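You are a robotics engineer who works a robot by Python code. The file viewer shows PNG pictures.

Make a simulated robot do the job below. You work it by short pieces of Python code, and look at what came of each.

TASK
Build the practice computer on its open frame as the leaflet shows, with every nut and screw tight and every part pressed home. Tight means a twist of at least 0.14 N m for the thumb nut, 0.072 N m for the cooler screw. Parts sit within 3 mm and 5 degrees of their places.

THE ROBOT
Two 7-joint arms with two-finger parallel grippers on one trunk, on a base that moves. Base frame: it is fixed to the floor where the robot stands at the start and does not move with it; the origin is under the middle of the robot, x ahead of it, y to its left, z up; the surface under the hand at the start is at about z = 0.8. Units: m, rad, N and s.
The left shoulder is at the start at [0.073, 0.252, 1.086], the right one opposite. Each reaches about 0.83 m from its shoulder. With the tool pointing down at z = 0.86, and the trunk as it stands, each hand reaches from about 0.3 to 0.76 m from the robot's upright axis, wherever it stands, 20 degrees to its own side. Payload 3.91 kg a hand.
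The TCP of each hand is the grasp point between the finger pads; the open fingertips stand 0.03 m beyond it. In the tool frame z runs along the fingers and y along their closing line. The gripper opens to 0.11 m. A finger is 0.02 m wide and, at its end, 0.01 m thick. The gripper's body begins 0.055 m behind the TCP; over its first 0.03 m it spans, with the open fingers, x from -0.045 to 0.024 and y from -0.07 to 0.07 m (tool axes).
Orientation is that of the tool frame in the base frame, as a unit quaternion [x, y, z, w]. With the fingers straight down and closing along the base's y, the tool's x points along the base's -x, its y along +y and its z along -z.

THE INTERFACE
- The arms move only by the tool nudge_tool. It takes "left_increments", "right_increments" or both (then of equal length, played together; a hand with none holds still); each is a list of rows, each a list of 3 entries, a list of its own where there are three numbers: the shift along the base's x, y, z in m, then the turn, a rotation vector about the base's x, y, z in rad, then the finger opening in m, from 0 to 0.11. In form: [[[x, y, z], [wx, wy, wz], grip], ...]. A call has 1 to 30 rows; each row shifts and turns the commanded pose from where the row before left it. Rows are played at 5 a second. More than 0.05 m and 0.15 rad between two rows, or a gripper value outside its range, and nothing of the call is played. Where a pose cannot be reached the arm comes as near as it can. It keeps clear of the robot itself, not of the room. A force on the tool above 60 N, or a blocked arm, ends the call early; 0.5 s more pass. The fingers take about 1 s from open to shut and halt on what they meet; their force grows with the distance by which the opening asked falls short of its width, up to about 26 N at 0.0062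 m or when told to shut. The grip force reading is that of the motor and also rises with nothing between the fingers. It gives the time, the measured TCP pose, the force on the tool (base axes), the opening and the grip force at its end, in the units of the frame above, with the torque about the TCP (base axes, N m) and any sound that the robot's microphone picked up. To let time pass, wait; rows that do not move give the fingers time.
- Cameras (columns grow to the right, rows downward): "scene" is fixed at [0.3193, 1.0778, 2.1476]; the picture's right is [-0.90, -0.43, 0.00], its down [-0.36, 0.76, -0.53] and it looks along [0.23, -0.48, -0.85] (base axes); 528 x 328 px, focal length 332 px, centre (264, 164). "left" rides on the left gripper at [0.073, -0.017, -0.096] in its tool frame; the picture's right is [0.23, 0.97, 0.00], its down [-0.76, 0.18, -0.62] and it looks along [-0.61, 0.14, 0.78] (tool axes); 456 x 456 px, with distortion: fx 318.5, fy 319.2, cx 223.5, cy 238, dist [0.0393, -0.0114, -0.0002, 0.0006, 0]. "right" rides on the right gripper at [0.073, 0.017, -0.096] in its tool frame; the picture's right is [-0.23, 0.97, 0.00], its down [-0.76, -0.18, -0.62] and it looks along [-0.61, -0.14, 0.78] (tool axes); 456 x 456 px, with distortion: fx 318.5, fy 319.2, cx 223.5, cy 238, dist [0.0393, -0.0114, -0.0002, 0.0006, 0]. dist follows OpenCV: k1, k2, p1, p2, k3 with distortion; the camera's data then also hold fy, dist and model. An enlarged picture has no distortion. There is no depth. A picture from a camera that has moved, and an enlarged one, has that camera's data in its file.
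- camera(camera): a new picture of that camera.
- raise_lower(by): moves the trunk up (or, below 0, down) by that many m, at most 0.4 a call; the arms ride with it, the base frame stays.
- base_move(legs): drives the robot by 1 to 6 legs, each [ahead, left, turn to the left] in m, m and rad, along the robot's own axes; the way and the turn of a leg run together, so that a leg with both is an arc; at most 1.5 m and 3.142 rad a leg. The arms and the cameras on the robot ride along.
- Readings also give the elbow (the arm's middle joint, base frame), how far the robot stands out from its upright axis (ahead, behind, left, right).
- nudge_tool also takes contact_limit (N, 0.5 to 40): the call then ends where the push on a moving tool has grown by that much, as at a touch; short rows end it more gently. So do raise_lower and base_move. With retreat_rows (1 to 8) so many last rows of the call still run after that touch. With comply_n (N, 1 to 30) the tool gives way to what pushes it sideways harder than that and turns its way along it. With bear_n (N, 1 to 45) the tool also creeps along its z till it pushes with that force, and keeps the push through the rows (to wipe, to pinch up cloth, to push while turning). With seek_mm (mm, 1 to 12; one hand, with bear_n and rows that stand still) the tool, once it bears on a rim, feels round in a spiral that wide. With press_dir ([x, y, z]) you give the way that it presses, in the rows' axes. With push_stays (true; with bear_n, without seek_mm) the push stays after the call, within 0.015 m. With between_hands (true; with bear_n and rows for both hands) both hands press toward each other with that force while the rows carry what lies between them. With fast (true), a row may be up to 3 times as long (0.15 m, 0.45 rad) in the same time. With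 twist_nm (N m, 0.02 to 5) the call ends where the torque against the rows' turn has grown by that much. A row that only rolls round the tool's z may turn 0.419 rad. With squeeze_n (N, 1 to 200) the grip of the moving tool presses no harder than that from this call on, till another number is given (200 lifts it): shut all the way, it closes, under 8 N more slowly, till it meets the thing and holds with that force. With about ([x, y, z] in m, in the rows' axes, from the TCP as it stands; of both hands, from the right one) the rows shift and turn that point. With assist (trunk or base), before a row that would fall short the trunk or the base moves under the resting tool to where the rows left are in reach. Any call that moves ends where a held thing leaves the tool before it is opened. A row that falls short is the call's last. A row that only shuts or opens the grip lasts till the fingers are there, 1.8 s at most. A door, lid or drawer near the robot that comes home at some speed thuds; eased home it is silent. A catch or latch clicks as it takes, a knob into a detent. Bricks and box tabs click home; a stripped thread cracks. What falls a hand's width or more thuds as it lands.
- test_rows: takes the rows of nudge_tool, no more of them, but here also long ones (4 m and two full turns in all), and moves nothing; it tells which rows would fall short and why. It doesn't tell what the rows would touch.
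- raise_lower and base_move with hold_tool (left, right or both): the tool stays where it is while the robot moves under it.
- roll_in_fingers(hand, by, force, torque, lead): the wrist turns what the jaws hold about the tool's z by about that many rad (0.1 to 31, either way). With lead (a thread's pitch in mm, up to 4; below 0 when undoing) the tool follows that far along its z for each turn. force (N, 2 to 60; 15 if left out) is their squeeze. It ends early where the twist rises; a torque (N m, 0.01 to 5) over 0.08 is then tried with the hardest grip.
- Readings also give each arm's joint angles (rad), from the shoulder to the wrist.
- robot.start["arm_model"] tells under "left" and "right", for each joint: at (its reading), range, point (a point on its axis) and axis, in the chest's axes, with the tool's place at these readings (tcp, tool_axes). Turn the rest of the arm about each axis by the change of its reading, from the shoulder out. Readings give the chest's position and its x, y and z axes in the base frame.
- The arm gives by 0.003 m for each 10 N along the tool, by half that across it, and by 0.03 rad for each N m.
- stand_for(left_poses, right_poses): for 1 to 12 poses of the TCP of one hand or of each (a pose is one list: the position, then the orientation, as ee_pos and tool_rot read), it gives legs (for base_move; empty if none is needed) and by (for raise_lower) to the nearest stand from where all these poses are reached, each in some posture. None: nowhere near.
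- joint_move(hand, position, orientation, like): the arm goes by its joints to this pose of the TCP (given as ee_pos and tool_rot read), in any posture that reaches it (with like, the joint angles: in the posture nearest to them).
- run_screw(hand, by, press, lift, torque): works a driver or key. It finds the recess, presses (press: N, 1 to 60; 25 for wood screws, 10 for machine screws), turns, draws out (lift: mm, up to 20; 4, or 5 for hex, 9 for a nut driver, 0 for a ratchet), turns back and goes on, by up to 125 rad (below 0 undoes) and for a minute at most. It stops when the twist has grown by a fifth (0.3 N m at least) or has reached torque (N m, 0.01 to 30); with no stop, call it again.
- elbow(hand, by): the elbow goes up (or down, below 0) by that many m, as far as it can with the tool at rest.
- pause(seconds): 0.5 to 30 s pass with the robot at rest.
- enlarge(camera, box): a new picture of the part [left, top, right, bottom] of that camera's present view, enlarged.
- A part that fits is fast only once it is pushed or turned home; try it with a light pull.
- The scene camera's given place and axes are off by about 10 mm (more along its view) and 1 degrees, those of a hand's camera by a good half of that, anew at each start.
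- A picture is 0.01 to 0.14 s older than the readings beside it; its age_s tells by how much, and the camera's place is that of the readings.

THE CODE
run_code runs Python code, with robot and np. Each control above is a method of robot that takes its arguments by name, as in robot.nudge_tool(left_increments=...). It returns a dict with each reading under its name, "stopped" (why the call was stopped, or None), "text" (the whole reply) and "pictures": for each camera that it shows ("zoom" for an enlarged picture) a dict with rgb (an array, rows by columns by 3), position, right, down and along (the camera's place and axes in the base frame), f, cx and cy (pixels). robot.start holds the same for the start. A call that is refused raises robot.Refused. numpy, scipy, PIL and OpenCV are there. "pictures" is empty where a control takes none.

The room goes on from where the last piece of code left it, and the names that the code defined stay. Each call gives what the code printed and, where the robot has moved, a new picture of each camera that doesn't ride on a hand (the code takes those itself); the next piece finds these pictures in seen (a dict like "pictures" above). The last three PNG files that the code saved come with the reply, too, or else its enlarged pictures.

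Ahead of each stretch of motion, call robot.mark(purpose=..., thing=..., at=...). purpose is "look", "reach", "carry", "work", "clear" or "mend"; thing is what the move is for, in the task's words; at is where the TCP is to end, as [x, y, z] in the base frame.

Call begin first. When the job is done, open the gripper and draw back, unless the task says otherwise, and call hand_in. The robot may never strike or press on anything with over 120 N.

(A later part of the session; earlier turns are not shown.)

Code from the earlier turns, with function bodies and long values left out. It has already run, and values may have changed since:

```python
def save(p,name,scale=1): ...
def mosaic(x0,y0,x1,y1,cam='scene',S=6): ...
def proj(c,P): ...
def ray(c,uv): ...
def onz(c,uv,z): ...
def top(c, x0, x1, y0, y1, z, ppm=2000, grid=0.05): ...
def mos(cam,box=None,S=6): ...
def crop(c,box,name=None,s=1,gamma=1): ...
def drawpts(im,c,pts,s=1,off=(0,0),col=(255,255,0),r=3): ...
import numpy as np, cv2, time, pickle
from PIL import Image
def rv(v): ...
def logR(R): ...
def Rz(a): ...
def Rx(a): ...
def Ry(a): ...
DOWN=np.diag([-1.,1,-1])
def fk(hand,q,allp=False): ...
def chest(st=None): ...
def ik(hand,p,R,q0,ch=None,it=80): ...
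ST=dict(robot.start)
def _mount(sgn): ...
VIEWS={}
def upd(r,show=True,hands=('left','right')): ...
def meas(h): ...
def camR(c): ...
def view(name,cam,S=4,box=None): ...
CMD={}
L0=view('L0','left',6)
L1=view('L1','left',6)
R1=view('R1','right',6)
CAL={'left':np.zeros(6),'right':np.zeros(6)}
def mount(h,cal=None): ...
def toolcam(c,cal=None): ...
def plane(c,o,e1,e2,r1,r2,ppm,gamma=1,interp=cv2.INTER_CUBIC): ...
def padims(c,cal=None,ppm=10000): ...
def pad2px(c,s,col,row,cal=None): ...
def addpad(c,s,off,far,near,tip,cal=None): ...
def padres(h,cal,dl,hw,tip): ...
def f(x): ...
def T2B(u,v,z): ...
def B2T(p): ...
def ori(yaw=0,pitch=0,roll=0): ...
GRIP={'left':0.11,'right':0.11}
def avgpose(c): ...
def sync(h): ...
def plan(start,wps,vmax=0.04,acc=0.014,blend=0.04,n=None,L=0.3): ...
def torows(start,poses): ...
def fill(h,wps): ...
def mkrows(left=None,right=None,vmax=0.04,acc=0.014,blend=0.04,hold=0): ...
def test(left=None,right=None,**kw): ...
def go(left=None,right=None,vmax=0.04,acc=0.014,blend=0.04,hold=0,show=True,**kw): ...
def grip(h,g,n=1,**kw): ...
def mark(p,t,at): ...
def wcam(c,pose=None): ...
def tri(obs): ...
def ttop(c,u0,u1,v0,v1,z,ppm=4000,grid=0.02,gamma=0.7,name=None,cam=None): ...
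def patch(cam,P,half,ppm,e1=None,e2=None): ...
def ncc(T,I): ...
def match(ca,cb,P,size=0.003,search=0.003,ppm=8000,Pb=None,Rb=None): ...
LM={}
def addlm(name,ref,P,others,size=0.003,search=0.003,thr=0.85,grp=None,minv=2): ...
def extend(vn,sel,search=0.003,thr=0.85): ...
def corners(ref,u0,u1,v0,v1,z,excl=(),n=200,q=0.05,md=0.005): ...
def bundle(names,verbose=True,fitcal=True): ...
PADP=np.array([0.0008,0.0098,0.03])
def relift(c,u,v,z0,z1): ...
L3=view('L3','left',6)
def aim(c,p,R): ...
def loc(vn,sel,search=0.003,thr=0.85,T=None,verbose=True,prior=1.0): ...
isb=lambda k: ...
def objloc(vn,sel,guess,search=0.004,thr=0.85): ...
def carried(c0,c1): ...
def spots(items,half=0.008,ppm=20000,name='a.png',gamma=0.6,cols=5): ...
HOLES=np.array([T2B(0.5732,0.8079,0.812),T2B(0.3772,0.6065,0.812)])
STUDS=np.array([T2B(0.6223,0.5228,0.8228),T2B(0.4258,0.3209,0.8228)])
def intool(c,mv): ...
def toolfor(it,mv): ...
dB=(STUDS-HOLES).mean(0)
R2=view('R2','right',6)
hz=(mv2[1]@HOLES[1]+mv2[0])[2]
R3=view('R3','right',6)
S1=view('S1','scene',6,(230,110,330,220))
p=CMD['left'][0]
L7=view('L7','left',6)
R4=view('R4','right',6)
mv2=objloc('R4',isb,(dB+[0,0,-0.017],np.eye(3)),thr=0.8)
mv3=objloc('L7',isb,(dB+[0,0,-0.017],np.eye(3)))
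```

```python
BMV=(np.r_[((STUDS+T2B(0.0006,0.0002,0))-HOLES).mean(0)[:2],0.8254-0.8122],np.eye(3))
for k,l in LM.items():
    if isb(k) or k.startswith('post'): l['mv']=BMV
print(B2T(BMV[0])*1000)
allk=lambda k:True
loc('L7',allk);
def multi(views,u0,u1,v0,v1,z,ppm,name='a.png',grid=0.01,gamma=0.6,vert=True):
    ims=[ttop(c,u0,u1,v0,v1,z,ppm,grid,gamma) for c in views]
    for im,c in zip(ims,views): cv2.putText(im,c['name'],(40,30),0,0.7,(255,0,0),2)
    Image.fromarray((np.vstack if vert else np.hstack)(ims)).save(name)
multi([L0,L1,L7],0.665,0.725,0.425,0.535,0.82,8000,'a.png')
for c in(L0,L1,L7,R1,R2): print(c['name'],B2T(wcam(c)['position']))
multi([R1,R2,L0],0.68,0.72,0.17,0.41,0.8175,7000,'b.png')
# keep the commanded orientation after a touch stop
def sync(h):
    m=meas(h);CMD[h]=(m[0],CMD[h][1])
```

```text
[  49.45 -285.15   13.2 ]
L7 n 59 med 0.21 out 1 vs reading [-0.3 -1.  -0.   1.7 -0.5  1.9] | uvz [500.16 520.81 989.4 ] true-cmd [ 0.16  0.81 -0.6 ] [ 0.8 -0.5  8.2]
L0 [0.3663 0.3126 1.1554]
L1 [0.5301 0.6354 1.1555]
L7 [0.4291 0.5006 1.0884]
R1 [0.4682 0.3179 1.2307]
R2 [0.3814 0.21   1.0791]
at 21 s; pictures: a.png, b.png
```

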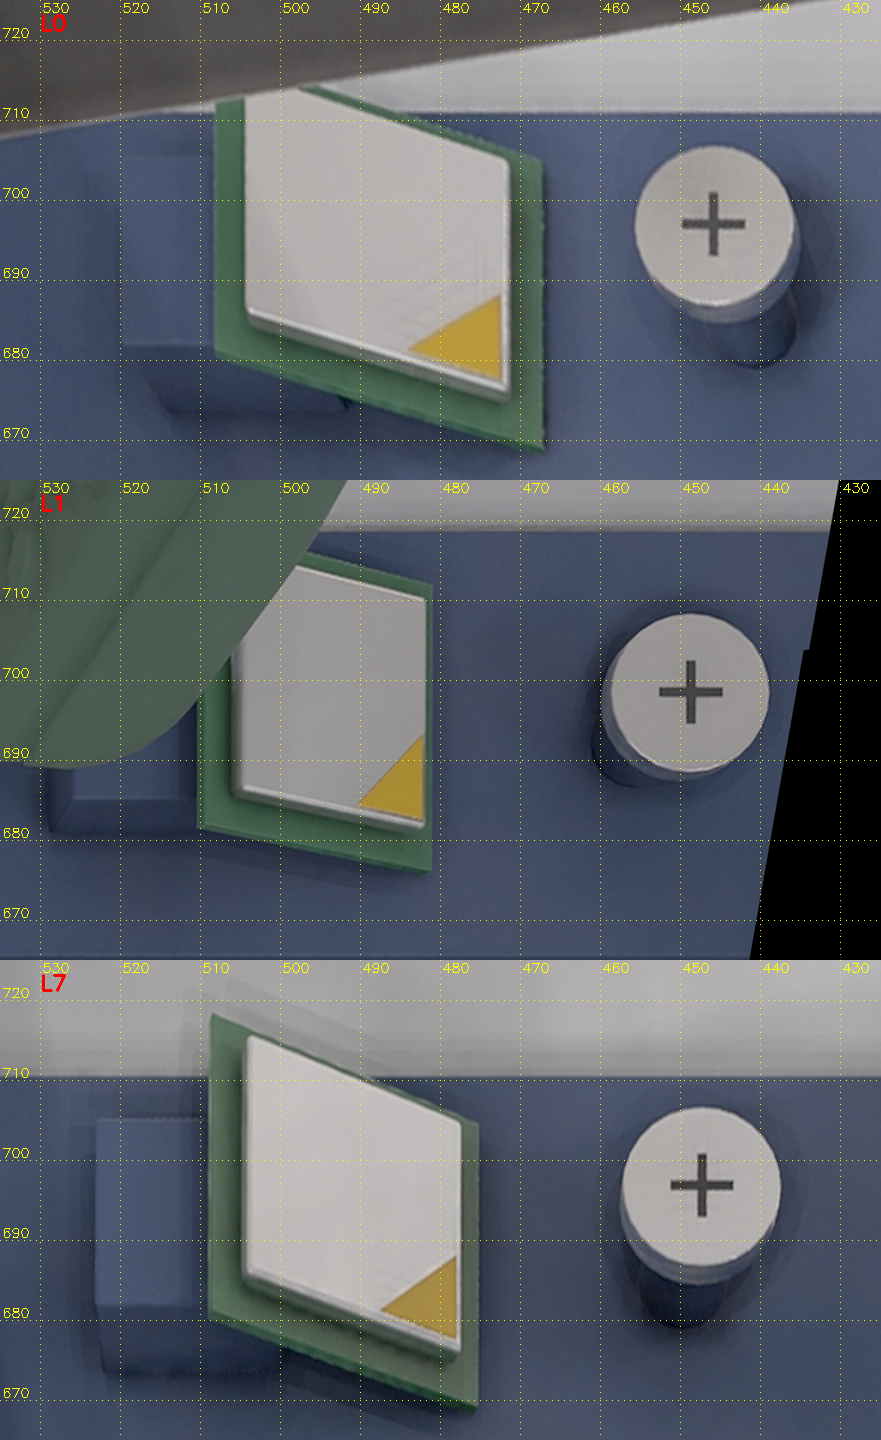

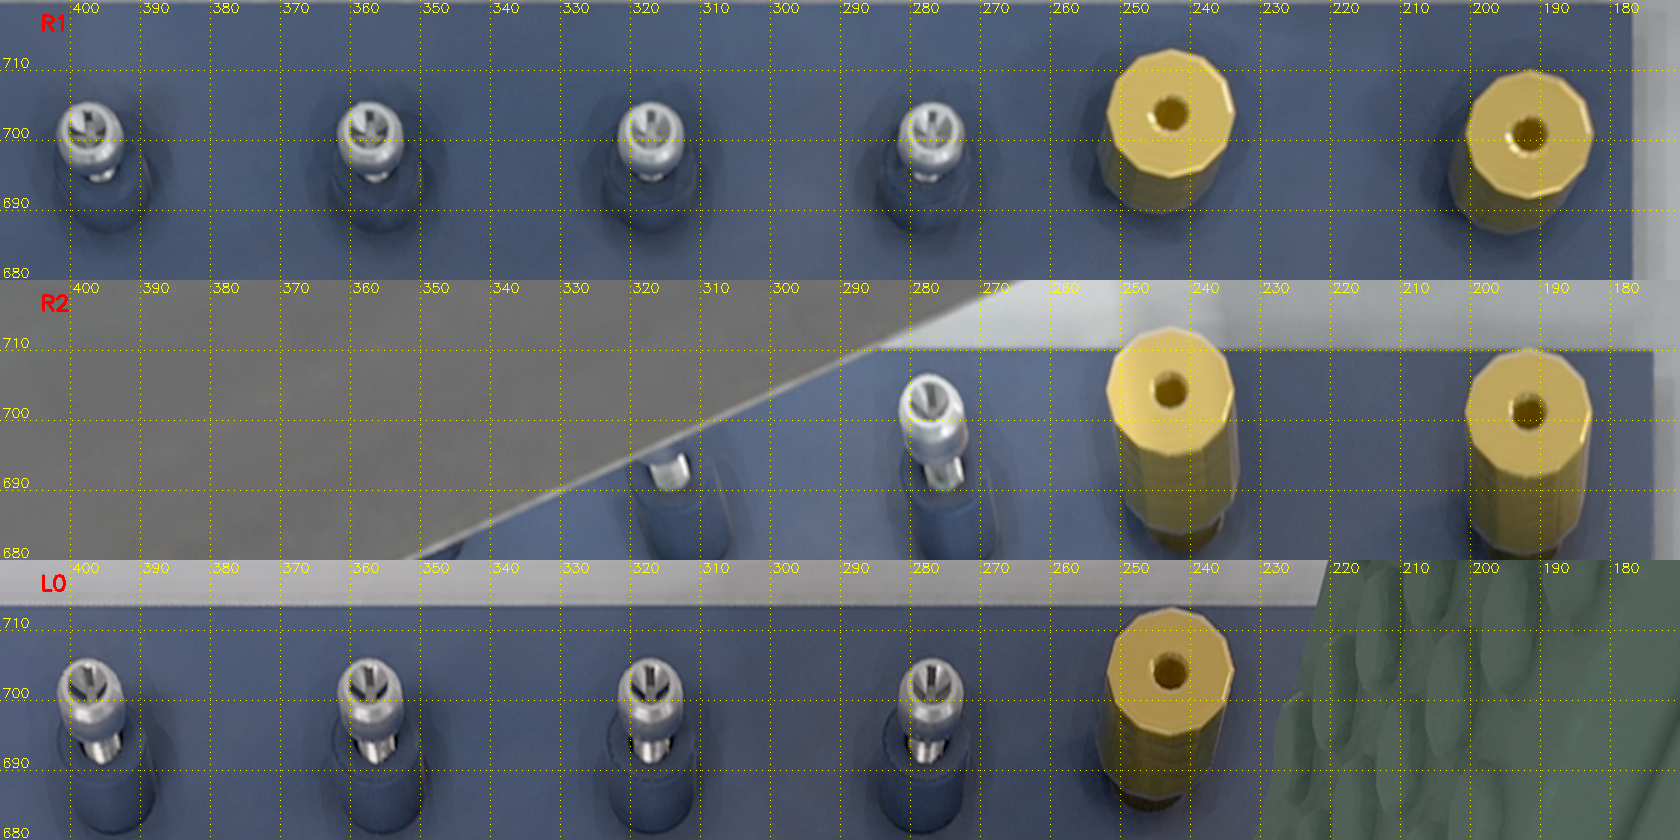

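```python
def lmat(name,ref,u,v,z,size,others=(),thr=0.75):
    P=T2B(u/1e3,v/1e3,z);obs=addlm(name,ref,P,others,size,0.003,thr,minv=1)
    if len(obs)>1:
        Q,e=tri([(VIEWS[n],px) for n,px in obs.items()]);LM[name]['P']=Q;print(name,list(obs),(B2T(Q)*1000).round(1),e)
lmat('nut1','R1',701,191.6,0.8175,0.0075,['R2','R0'])
lmat('nut2','R1',704,242.8,0.8175,0.0075,['R2','L0'])
for i,v in enumerate((277,317.1,357.3,397.4)): lmat('scr%d'%i,'R1',701.8,v,0.8175,0.004,['L0','R2'],0.6)
lmat('cell','L7',696.8,447.3,0.82,0.007,['L0','L1'])
lmat('sBR','R1',*(B2T(onz(wcam(R1),(967,1084),0.803))[:2]*1e3),0.803,0.004,['R0','R2'])
lmat('sFR','R1',*(B2T(onz(wcam(R1),(1038,1264),0.803))[:2]*1e3),0.803,0.004,['R0','R2'])
n1=LM['nut1']['P']
mark('reach','thumb nut',[n1[0],n1[1],0.84])
go(right=[(T2B(0.62,0.20,0.94),ori(15),0.05),([n1[0],n1[1],0.885],ori(15),0.032)])
R5=view('R5','right',6);loc('R5',allk,thr=0.75);print(list(R5['obs']))
save(R5,'a.png',0.4);Image.fromarray(padims(R5)).save('b.png')
```

```text
nut1 ['R1', 'R2', 'R0'] [700.7 191.7 817.9] [np.float64(0.05), np.float64(0.03), np.float64(0.08)]
nut2 ['R1', 'R2', 'L0'] [703.8 242.9 817.9] [np.float64(0.06), np.float64(0.06), np.float64(0.1)]
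scr0 ['R1', 'L0', 'R2'] [701.  277.2 819. ] [np.float64(0.05), np.float64(0.12), np.float64(0.14)]
scr1 ['R1', 'L0'] [700.9 317.2 819.1] [np.float64(0.06), np.float64(0.06)]
scr2 ['R1', 'L0'] [701.  357.2 818.9] [np.float64(0.04), np.float64(0.04)]
scr3 ['R1', 'L0'] [701.  397.1 819. ] [np.float64(0.0), np.float64(0.0)]
cell ['L7', 'L0'] [699.3 446.8 817.6] [np.float64(0.04), np.float64(0.04)]
sBR ['R1', 'R0', 'R2'] [673.7 172.6 799.6] [np.float64(0.35), np.float64(0.02), np.float64(0.33)]
sFR ['R1', 'R0', 'R2'] [728.9 172.3 801.5] [np.float64(0.17), np.float64(0.37), np.float64(0.5)]
t 24.2 stopped: None
   right joints allow a turn about the tool's z of : [5.411, -0.349]
   right [0.7224, 0.0746, 0.8846] F [-0.1, 0.3, 0.1] M [0.03, -0.02, 0.01] w 0.0325 gf 0.0
   err right uvz mm [-0.2 -0.2 -0.4] mrad [ 2.  0. -2.] at uvz [0.7005 0.1916 0.8846]
R5 n 5 med 0.73 out 1 vs reading [ 0.3  0.  -0.2  0.1 -0.9 -1.5] | uvz [701.45 190.79 885.02] true-cmd [ 0.76 -0.96  0.02] [ 3.8 -0.3 -4.4]
['pBR', 'nut1', 'nut2', 'sFR']
at 24 s; pictures: scene, a.png, b.png
```

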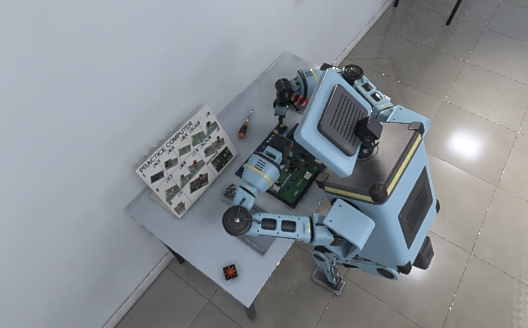

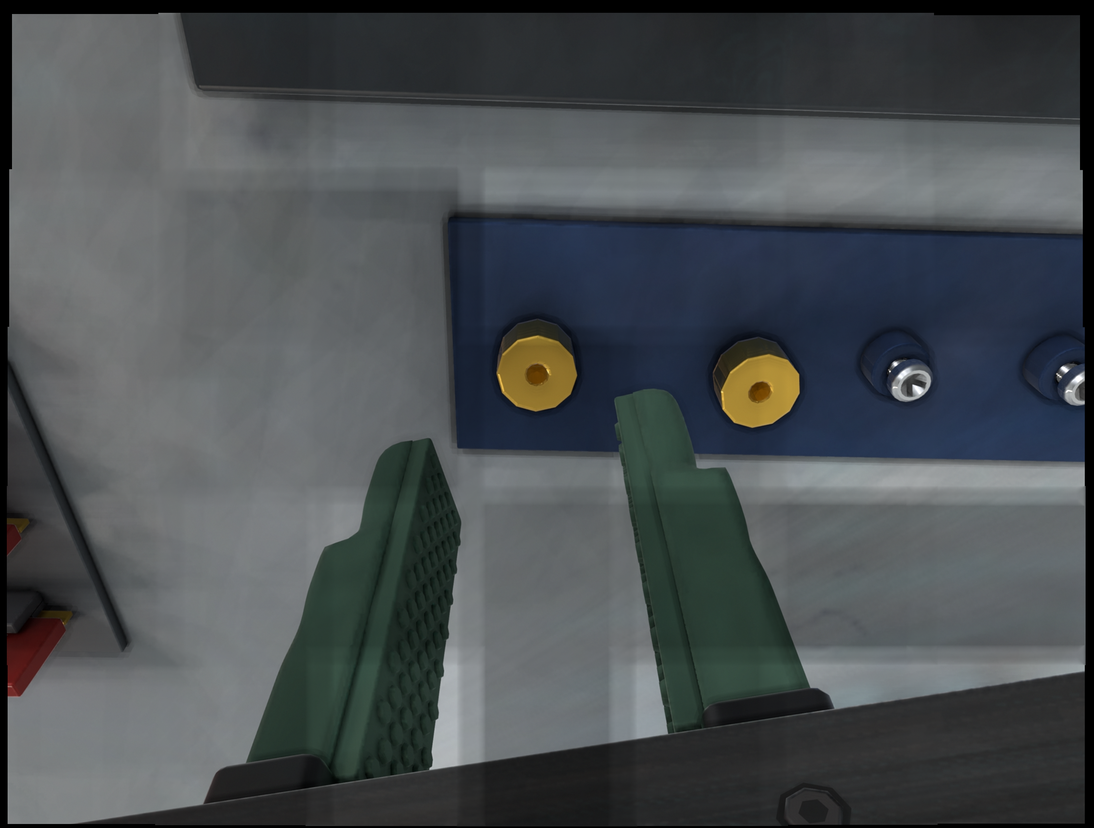

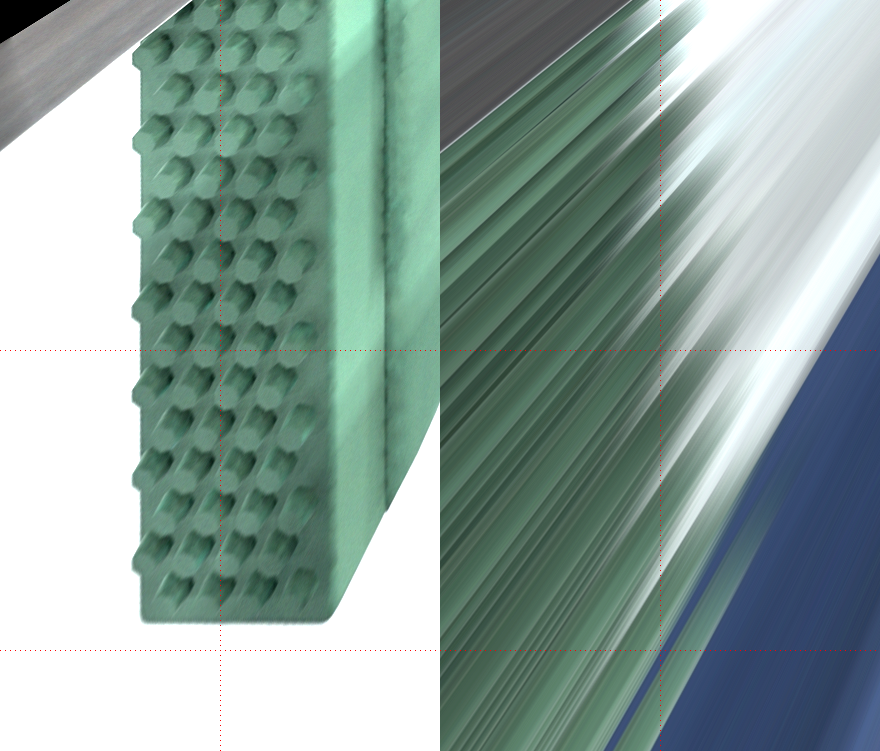

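```python
LM.pop('sBR');LM.pop('sFR')
addpad(R5,-1,0,[(141,100),(141,600)],[(331,150),(332,600)],[(155,622),(318,622)])
calL3=np.array([-1.89,-2.39,-2.98,1.11,7.6,0.04])*1e-3
addpad(L3,-1,0,[(142,100),(143,595)],[(332,150),(333,595)],[(155,618),(320,619)],calL3)
addpad(L3,1,440,[(571,100),(571,600)],[(763,150),(763,600)],[(585,634),(750,634)],calL3)
for c,w in((R5,0.032),(L3,0.101),(L1,0.11),(R1,0.11)): c['width']=w
loc('R5',allk,thr=0.7)
for k,u in R5['obs'].items(): LM[k]['obs']['R5']=u
BN=['L0','L1','L2','L3','R0','R1','R2','R5']
bundle(BN)
print(padres('right',CAL['right'],*PADP)*1000,padres('left',CAL['left'],*PADP)*1000)
print({k:(B2T(LM[k]['P'])*1000).round(1) for k in('nut1','nut2','scr0','h0','h3')})
print(B2T(R5['pose'][0])*1000)
```

```text
R5 n 4 med 0.98 out 1 vs reading [ 0.3 -0.  -0.2  0.6 -0.7 -0.8] | uvz [701.41 190.75 885.  ] true-cmd [ 0.72 -0.99  0.  ] [ 4.2  0.  -3.7]
L0 49 med px 0.09 out 0 [ 0.2 -0.5  0.2 -0.8 -0.4  0. ]
L1 16 med px 0.07 out 0 [-0.3  0.3 -0.   0.3  0.2 -0.2]
L2 102 med px 0.06 out 0 [ 0.5  0.1  0.7 -0.1 -1.1 -0.4]
L3 62 med px 0.06 out 0 [ 0.3 -0.6 -0.5 -0.1  1.2 -0.3]
R0 14 med px 0.12 out 0 [-0.2 -0.1  0.2 -0.2 -0.5  1.2]
R1 10 med px 0.22 out 0 [-0.5  0.4  0.2 -0.4  0.4 -0.4]
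R2 24 med px 0.06 out 0 [-0.1  0.3 -0.8  0.   0.   1.2]
R5 3 med px 0.07 out 0 [ 0.2  0.1  0.1  0.1 -0.1 -0.4]
cal [-1.47 -2.6  -3.64  0.99  7.4  -0.75 -1.21  0.37  1.34  0.01 -4.46  4.88  0.99  9.81 30.01] 
sd  [0.13 0.13 0.35 0.59 0.94 0.77 0.16 0.13 0.36 0.67 1.09 0.84 0.06 0.03 0.3 ] {'board': np.float64(0.8127), 'hex': np.float64(0.8235), 'plate': np.float64(0.8108)}
[-0.0763 -0.1264 -0.0492 -0.0544  0.0157  0.1392  0.1393  0.0344  0.0014  0.0004 -0.0056  0.007   0.0996  0.1015 -0.0705  0.0307 -0.0734 -0.0692] [ 0.2797  0.325   0.3286  0.109  -0.5331 -0.5154  0.0946  0.0072  0.2771  0.2737 -0.0985 -0.0994 -0.3119 -0.2353 -0.2537 -0.1708  0.4524  0.5042 -0.1525
 -0.1557 -0.221  -0.2254  0.1253  0.1529]
{'nut1': array([700.4, 191.9, 818.4]), 'nut2': array([703.5, 243. , 818.4]), 'scr0': array([700.7, 277.2, 819.5]), 'h0': array([622. , 320.6, 823.5]), 'h3': array([425.5, 522.7, 823.5])}
[701.3518 190.8458 885.297 ]
at 24 s; pictures: none, as the robot has not moved
```

```python
def tiny(): Image.fromarray(np.zeros((8,8,3),np.uint8)+np.random.randint(255)).save('t.png')
n1=LM['nut1']['P']
p,R=aim(R5,[n1[0],n1[1],n1[2]+0.022],ori(15))
go(right=[(p,R,0.026)],vmax=0.02,acc=0.008)
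R6=view('R6','right',6,(100,60,360,300));loc('R6',allk,thr=0.7)
Pn=R6['pose'][1].T@(n1-R6['pose'][0]);print('nut top in tool',Pn*1000)
grip('right',0.008)
STUDS=np.array([T2B(0.6220,0.5227,0.8235),T2B(0.4255,0.3208,0.8235)])
tp=STUDS[1]+[0,0,0.0125+0.012+0.010+0.022]
mark('carry','thumb nut',tp-[0,0,0.016])
go(right=[(p+[0,0,0.05],None,None),(tp+T2B(0.06,-0.03,0.02),None,None),(tp,ori(15),None)],blend=0.04)
R7=view('R7','right',6);loc('R7',lambda k:k not in('nut1','h0','h1','h2','h3'))
save(R7,'a.png',0.5)
```

```text
t 25.8 stopped: None
   right joints allow a turn about the tool's z of : [5.411, -0.349]
   right [0.7217, 0.0762, 0.8392] F [1.5, -0.1, 0.1] M [0.0, -0.01, 0.0] w 0.0265 gf 0.1
   err right uvz mm [-0.2  0.3 -0.9] mrad [ 0. -2. -5.] at uvz [0.6996 0.193  0.8392]
R6 n 1 med 0.01 out 0 vs reading [-0.2  0.  -0.1  0.   0.  -0. ] | uvz [699.19 192.25 839.95] true-cmd [-0.56 -0.51 -0.16] [ 0.2 -2.7 -5.3]
nut top in tool [-1.0361 -0.5948 21.5461]
t 26.4 stopped: None
   left_mean force : [-0.02, 0.09, -0.16]
   right_mean force : [-0.11, -0.01, 0.25]
   right joints allow a turn about the tool's z of : [5.411, -0.349]
   right [0.7217, 0.0762, 0.8392] F [0.3, -0.9, -0.6] M [0.03, -0.03, 0.01] w 0.0164 gf 20.9
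t 29.2 stopped: None
   right joints allow a turn about the tool's z of : [4.538, -1.396]
   right [0.4717, 0.2482, 0.8807] F [0.1, 0.5, -1.1] M [-0.01, -0.03, 0.0] w 0.0165 gf 21.3
   err right uvz mm [-0.7  1.1  0.7] mrad [ 0. -2. -2.] at uvz [0.4248 0.3219 0.8807]
R7 n 42 med 0.88 out 2 vs reading [-0.3 -0.9 -1.7  5.  -2.2 -1. ] | uvz [424.63 320.73 879.28] true-cmd [-0.87 -0.07 -0.72] [ 6.6 -4.3 -3. ]
at 29 s; pictures: scene, a.png
```

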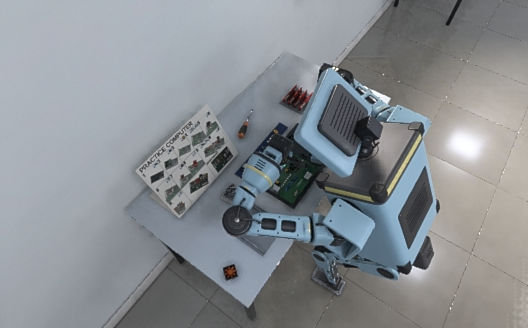

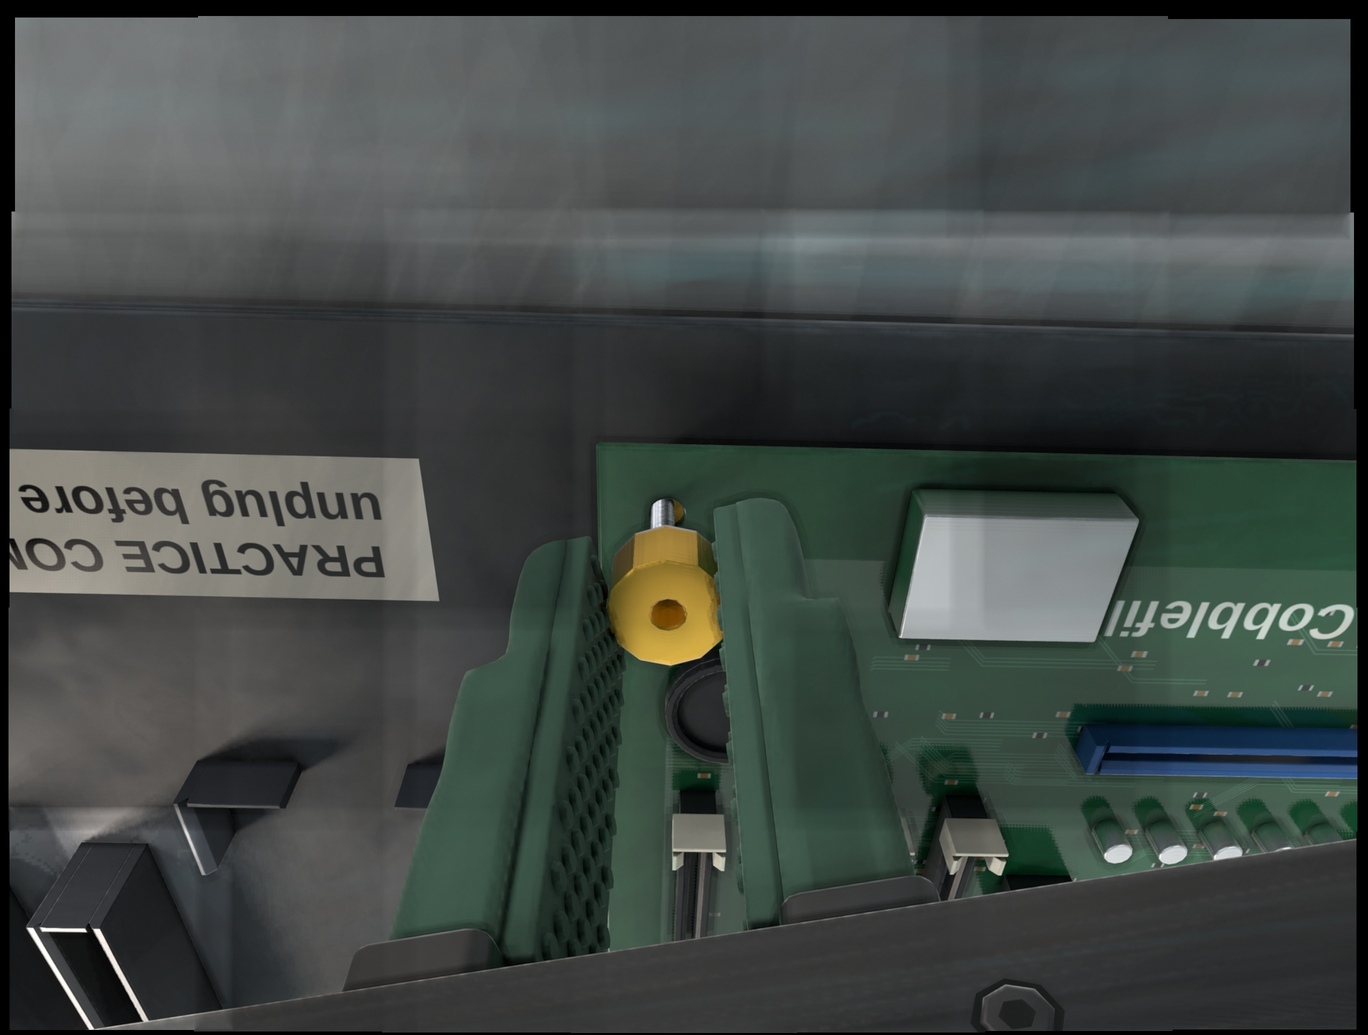

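```python
def tspot(c,x,y,z,half=0.012,ppm=20000,gamma=0.7,rings=()):
    "tool-plane view: up = -x (away from the camera), right = -y"
    im=plane(toolcam(c),[x-half,y+half,z],[0,-1,0],[1,0,0],(0,2*half),(0,2*half),ppm,gamma);n=int(2*half*ppm);im=im[:n,:n].copy();m=n//2
    im[m,::4]=(255,0,0);im[::4,m]=(255,0,0)
    for i in range(-int(half*1000),int(half*1000)+1):
        q=int(m+i*ppm/1000)
        if 0<=q<n: im[m-3:m+4,q]=(255,0,0);im[q,m-3:m+4]=(255,0,0)
    for r in rings: cv2.circle(im,(m,m),int(r*ppm),(0,255,255),1)
    return im
loc('R7',lambda k:k[0]=='p' and k[1].isdigit())
loc('R7',isb)
Image.fromarray(np.hstack([tspot(R6,0,0,0.0215,rings=(0.009,)),tspot(R7,0,0,0.0215,rings=(0.009,)),tspot(R7,0,0,0.0315,rings=(0.009,))])).save('a.png')
spots([(R7,425.5,320.8,0.8259),(R3,425.5,320.8,0.8259),(R3,425.5,320.8,0.8355)],name='b.png')
```

```text
R7 n 15 med 0.13 out 0 vs reading [-0.4 -0.2 -1.4  0.9 -0.1 -0.9] | uvz [424.4  321.35 879.51] true-cmd [-1.1   0.55 -0.49] [ 2.2 -2.8 -2.9]
R7 n 27 med 0.17 out 1 vs reading [-0.5 -1.  -0.6  1.2  1.  -0.6] | uvz [424.42 320.57 880.33] true-cmd [-1.08 -0.23  0.33] [ 2.3 -1.7 -2.6]
at 29 s; pictures: a.png, b.png
```

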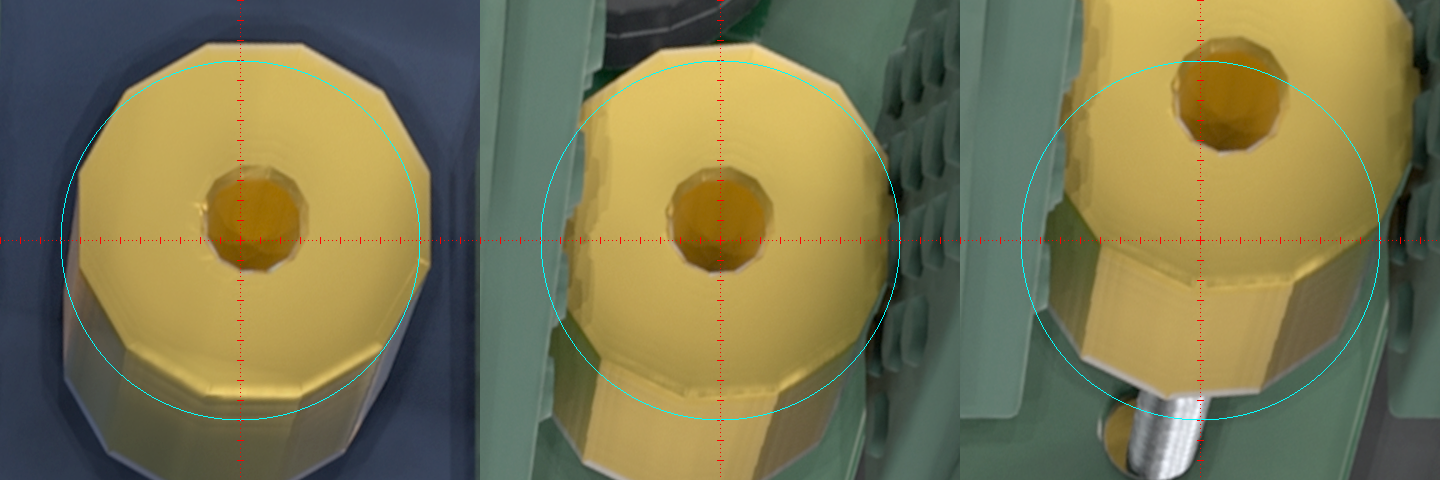

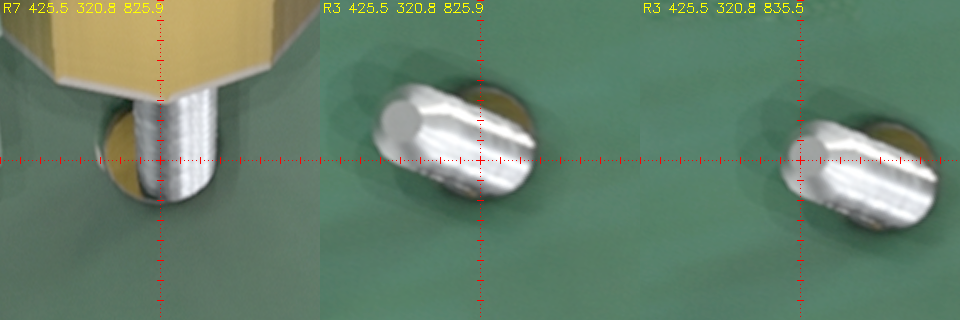

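```python
ST1=T2B(0.4255,0.3201,0.8357)
Rt=ori(15);off=np.array([-0.001,0,0.0315])
p,R=aim(R7,ST1-Rt@off,Rt)
go(right=[(p+[0,0,0.003],R)],vmax=0.01,show=False)
go(right=[(p+[0,0,-0.009],R)],vmax=0.0012,acc=0.002,contact_limit=3)
R8=view('R8','right',6);loc('R8',isb)
Image.fromarray(np.hstack([tspot(R8,0,0,0.0215,0.016,15000,rings=(0.009,)),tspot(R8,0,0,0.0315,0.016,15000,rings=(0.009,))])).save('a.png')
```

```text
t 32.0 stopped: stopped in row 7 (right hand): the force on the tool changed by as much as was asked; the commanded pose now lies on the row's line, as far along as the tool got
   right joints allow a turn about the tool's z of : [4.538, -1.396]
   stopped in row 7 (right hand) : the force on the tool changed by as much as was asked; the commanded pose now lies on the row's line, as far along as the tool got
   right [0.4708, 0.2463, 0.8659] F [0.8, -0.7, 0.0] M [0.03, 0.01, 0.05] w 0.0162 gf 20.9
   err right uvz mm [-1.4 -0.2  8. ] mrad [ 3. -6. -2.] at uvz [0.4243 0.3199 0.8659]
R8 n 21 med 0.22 out 0 vs reading [-0.2 -0.  -0.8  1.9  1.8 -0.7] | uvz [424.49 319.58 864.81] true-cmd [ 0.24 -0.31 -1.09] [ 5.4 -3.4 -4. ]
at 32 s; pictures: scene, a.png
```

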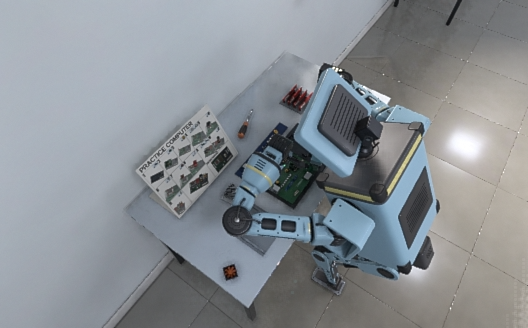

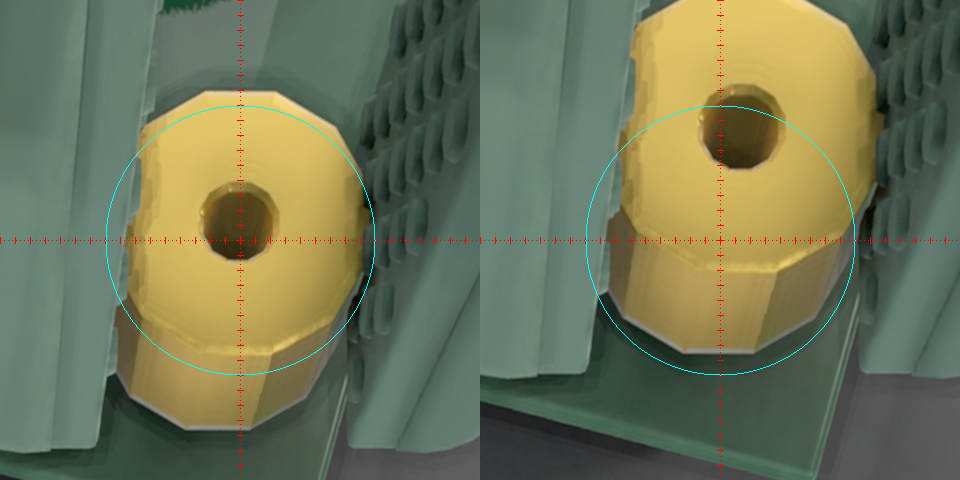

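```python
mark('work','thumb nut',CMD['right'][0]-[0,0,0.007])
ab=R8['pose'][1]@np.array([-0.0011,0,0]);ab[2]=0
N=26
r=upd(robot.nudge_tool(right_increments=[[[0,0,0],[0,0,-0.145],0.008]]*N,about=[float(x) for x in ab],bear_n=3))
print(r['text'][:300])
Rr=Rz(-0.145*N);CMD['right']=(meas('right')[0],Rr@CMD['right'][1])
R9=view('R9','right',6);loc('R9',isb)
print(B2T(logR(R9['pose'][1]@R8['pose'][1].T)),R9['pose'][1][:,2])
Image.fromarray(np.hstack([tspot(R9,0,0,0.0215,0.016,15000,rings=(0.009,)),tspot(R9,0,0,0.0315,0.016,15000,rings=(0.009,))])).save('a.png')
```

```text
t 37.6 stopped: None
   right joints allow a turn about the tool's z of : [0.698, -5.236]
   left [0.5784, 0.4328, 0.9901] F [-0.6, 0.8, -0.8] M [0.0, -0.04, 0.01] w 0.102 gf 0.0
   right [0.4723, 0.2464, 0.8645] F [0.8, 0.0, 2.3] M [0.01, 0.05, 0.02] w 0.016 gf 19.0
t: 37.6
left_ee_pos: [0.5784, 0.4328, 0.9901]
left_tool_rot: [0.078, 0.997, 0.001, -0.001]
left_wrist_force: [-0.6, 0.8, -0.8]
left_moment: [0.0, -0.04, 0.01]
left_width: 0.102
left_finger_force: 0.0
left_joint angles: [2.194, 0.665, -1.342, 2.197, 1.796, -1.758, 1.571]
left_elbow: [0.5964, 0.7366, 
R9 n 33 med 0.24 out 0 vs reading [ 1.  -0.1 -0.7 -1.4  0.9  3.7] | uvz [426.43 319.99 864.19] true-cmd [ 0.72 -0.24 -0.31] [-5.8  2.9 -5. ]
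[-0.0053  0.0031  2.5122] [-0.0009 -0.0048 -1.    ]
at 38 s; pictures: scene, a.png
```

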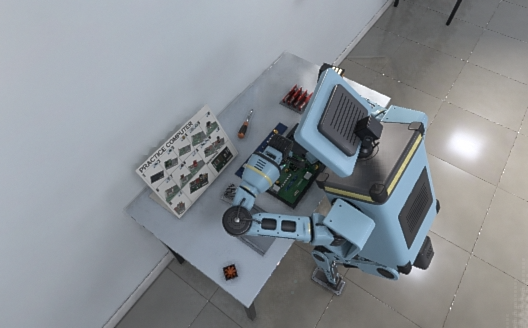

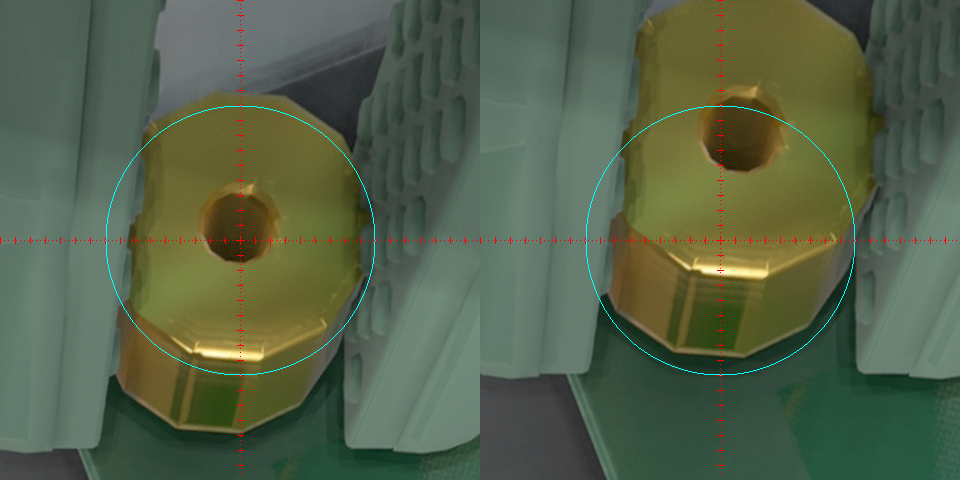

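```python
def rollrows(h,ang,shift,g,n=None):
    n=n or int(np.ceil(abs(ang)/0.40))
    z=CMD[h][1][:,2]
    return [[[float(x) for x in np.asarray(shift)/n],[float(x) for x in z*ang/n],g]]*n
ST1=T2B(0.42555,0.3201,0.8357)
sh=ST1-R9['pose'][0];sh[2]=0
rows=[[[0,0,0],[0,0,0],0.026],[[float(x) for x in sh],[0,0,0],0.026]]+rollrows('right',-1.76,[0,0,0],0.026)
upd(robot.nudge_tool(right_increments=rows),hands=['right'])
r=upd(robot.roll_in_fingers(hand='right',by=19,force=15,torque=0.2,lead=0.85),hands=['right'])
print(r['text'][-500:])
CMD['right']=meas('right');GRIP['right']=round(ST['right_width'],3)
R10=view('R10','right',6);loc('R10',allk if False else (lambda k:isb(k)))
def nutlook(c,P,zs,name='a.png'):
    q=B2T(P)*1e3;spots([(c,q[0],q[1],z) for z in zs],half=0.012,ppm=15000,name=name)
nutlook(R10,ST1,[0.8405,0.8395,0.8385,0.8305]);save(R10,'b.png',0.35)
```

```text
t 39.8 stopped: None
   right joints allow a turn about the tool's z of : [2.443, -3.491]
   right [0.4719, 0.246, 0.8649] F [-0.3, -0.1, 1.0] M [0.0, -0.01, 0.02] w 0.026 gf 0.0
t 102.8 stopped: None
   left_mean force : [0.04, -0.08, -0.19]
   right_mean force : [0.05, -0.13, -0.09]
   fingers rolled : 19.007
   strokes : 8
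   right [0.472, 0.2459, 0.8611] F [-0.5, 0.3, 0.5] M [0.02, -0.01, -0.02] w 0.0269 gf 0.1
 -0.13, -0.09]
right_moment: [0.02, -0.01, -0.02]
right_width: 0.0269
right_finger_force: 0.1
right_joint angles: [1.686, 0.403, -1.33, 2.356, -1.813, 1.892, 0.637]
right_elbow: [0.4778, -0.0471, 0.9596]
trunk travel left (down, up): [-0.348, 0.166]
robot x, y, heading: [0.1776, 0.3617, -0.165]
stands out: [0.44, 0.306, 0.503, 0.426]
chest position: [0.2336, 0.355, 1.0964]
chest axes: [[0.8476, -0.1417, -0.5115], [0.1648, 0.9863, 0.0], [0.5045, -0.0843, 0.8593]]
fingers rolled: 19.007
strokes: 8
R10 n 9 med 0.4 out 0 vs reading [-0.3  0.1 -0.9 -0.3 -0.   0.7] | uvz [425.2  320.17 860.56] true-cmd [-0.3   0.49 -0.54] [-1.3 -0.   0.5]
at 103 s; pictures: scene, a.png, b.png
```

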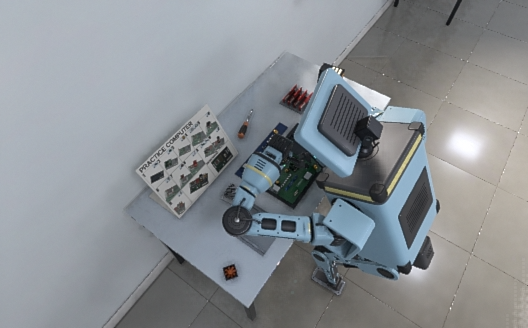

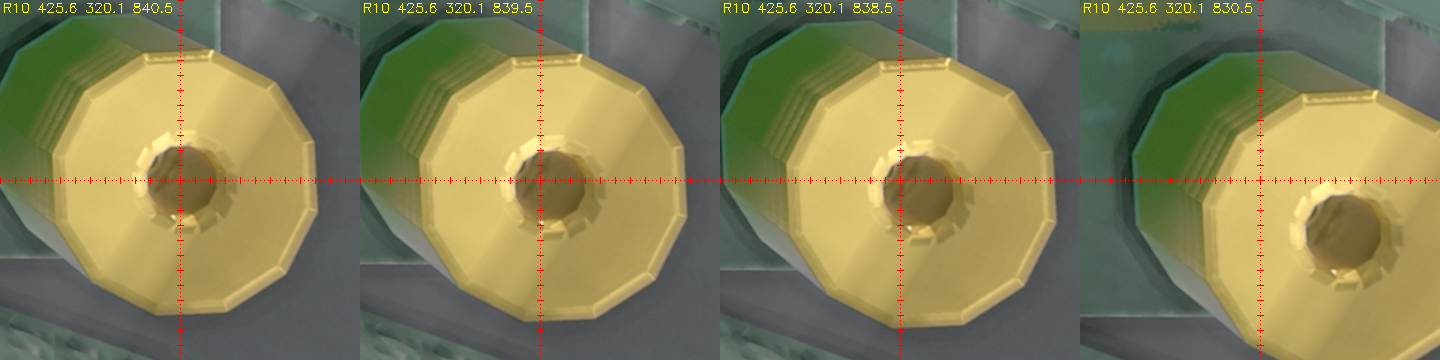

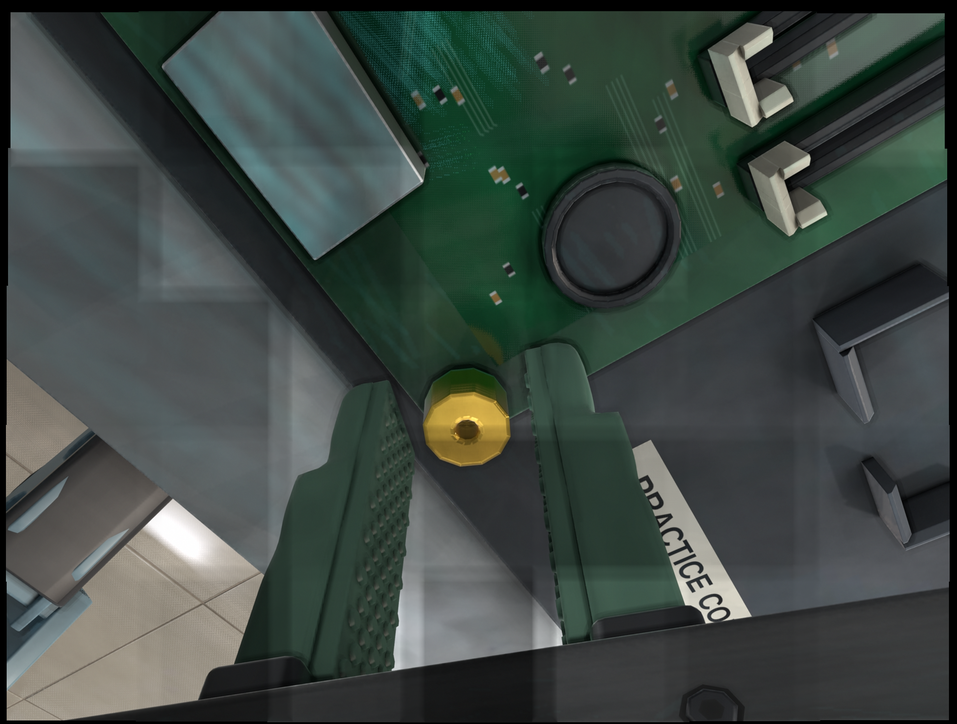

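```python
t0=time.time()
upd(robot.nudge_tool(right_increments=[[[float(x) for x in T2B(0.0003,0,0.002)],[0,0,0],0.0265]]),False)
for i in range(2):
    r=upd(robot.roll_in_fingers(hand='right',by=31,force=15,torque=0.2,lead=0.7),hands=['right'])
    print(r['right_joint angles'],time.time()-t0)
    if r['stopped'] or r['fingers rolled']<30: break
print(r['text'][-300:])
CMD['right']=meas('right');GRIP['right']=round(ST['right_width'],3)
R10=view('R10','right',6);loc('R10',isb)
nutlook(R10,ST1,[0.8379,0.8369,0.8359,0.8259]);save(R10,'b.png',0.35)
```

```text
t 138.3 stopped: the twist at the wrist rose to the torque asked for
   left_mean force : [0.33, -0.08, 0.38]
   right_mean force : [-0.36, 0.01, -0.22]
   fingers rolled : 5.952
   strokes : 5
   right [0.4727, 0.2455, 0.8617] F [-0.7, -0.8, 0.6] M [-0.03, -0.02, -0.03] w 0.0259 gf 0.1
[1.712, 0.408, -1.349, 2.36, -1.801, 1.869, 0.391] 58.80304217338562
y, heading: [0.1776, 0.3617, -0.165]
stands out: [0.44, 0.306, 0.503, 0.427]
chest position: [0.2335, 0.355, 1.0969]
chest axes: [[0.8479, -0.1417, -0.5109], [0.1648, 0.9863, 0.0], [0.504, -0.0842, 0.8596]]
fingers rolled: 5.952
strokes: 5
stopped: the twist at the wrist rose to the torque asked for
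R10 n 10 med 0.41 out 0 vs reading [-0.2  0.4 -0.8 -0.4 -0.3  0.3] | uvz [425.18 319.81 862.28] true-cmd [-1.08  0.4   0.58] [-1.7 -0.7 -1. ]
at 138 s; pictures: scene, a.png, b.png
```

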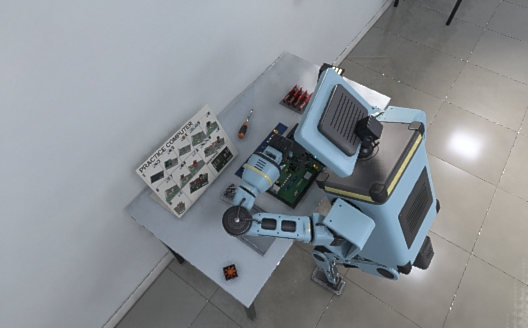

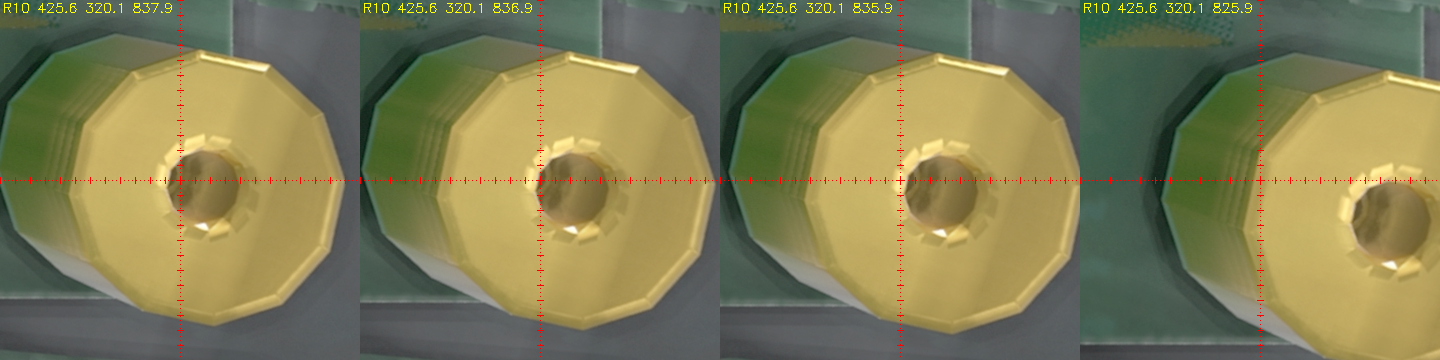

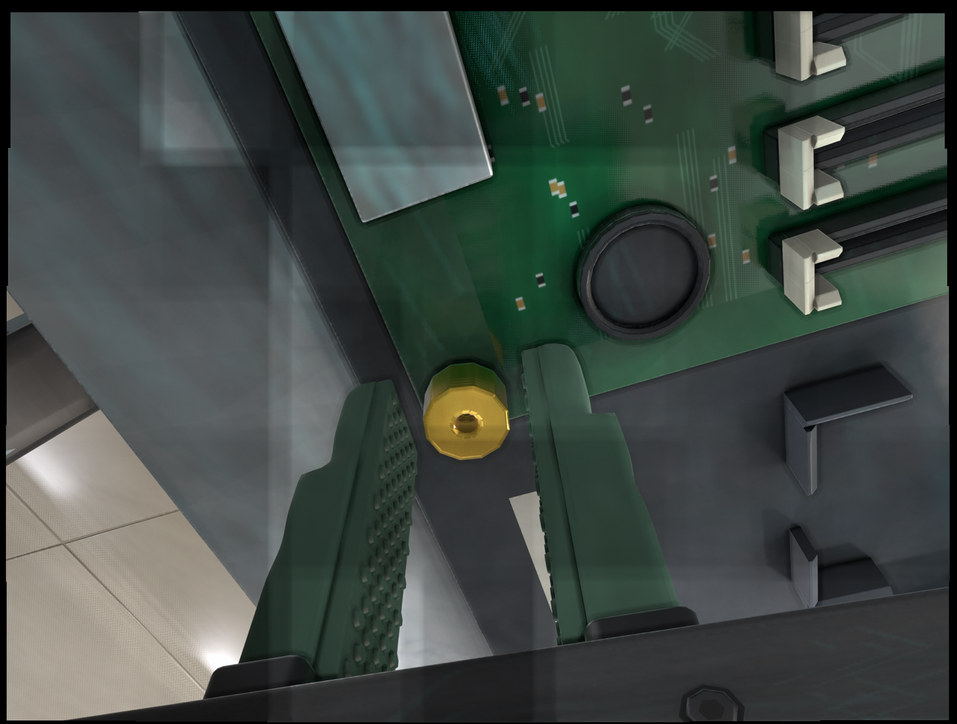

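```python
n2=LM['nut2']['P'];LM['nut1']['size']=0
CMD['right']=(R10['cmd'][0],rv([0,0,0])@Rz(np.arctan2(-R10['pose'][1][1,0],-R10['pose'][1][0,0]))@DOWN)
print(B2T(logR(CMD['right'][1]@meas('right')[1].T)))
CMD['right']=R10['pose']
mark('reach','thumb nut',[n2[0],n2[1],0.84])
p=CMD['right'][0]
go(right=[(p+[0,0,0.05],None,0.03),(T2B(0.60,0.26,0.92),ori(-20),0.03),([n2[0],n2[1],0.875],ori(15),0.028)],left=[(T2B(0.50,0.76,0.99),ori(),0.06)],blend=0.03)
R11=view('R11','right',6);loc('R11',allk,thr=0.7);print(list(R11['obs']))
multi([R11,R2,L0],0.66,0.73,0.22,0.30,0.8034,6000,vert=False)
```

```text
[ 0.001   0.0099 -0.001 ]
t 142.6 stopped: None
   left joints allow a turn about the tool's z of : [3.84, -2.094]
   right joints allow a turn about the tool's z of : [5.585, -0.524]
   left [0.6176, 0.6705, 0.9902] F [-0.2, -0.5, 0.6] M [0.0, 0.02, -0.02] w 0.0602 gf 0.1
   right [0.7331, 0.1258, 0.8751] F [-0.6, -0.5, -0.1] M [-0.05, -0.05, 0.02] w 0.0285 gf 0.0
   err left uvz mm [-0.2  2.4  0.2] mrad [-2. -4.  4.] at uvz [0.4998 0.7624 0.9902]
   err right uvz mm [-0.8  0.8  0.1] mrad [ 4. -1.  4.] at uvz [0.7027 0.2438 0.8751]
R11 n 3 med 0.28 out 0 vs reading [-0.4  0.   0.3 -0.4  0.1  0.6] | uvz [702.32 243.19 876.26] true-cmd [-1.2   0.17  1.26] [ 3.4 -2.3  3.8]
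['nut2', 'scr0', 'scr1']
at 143 s; pictures: scene, a.png
```

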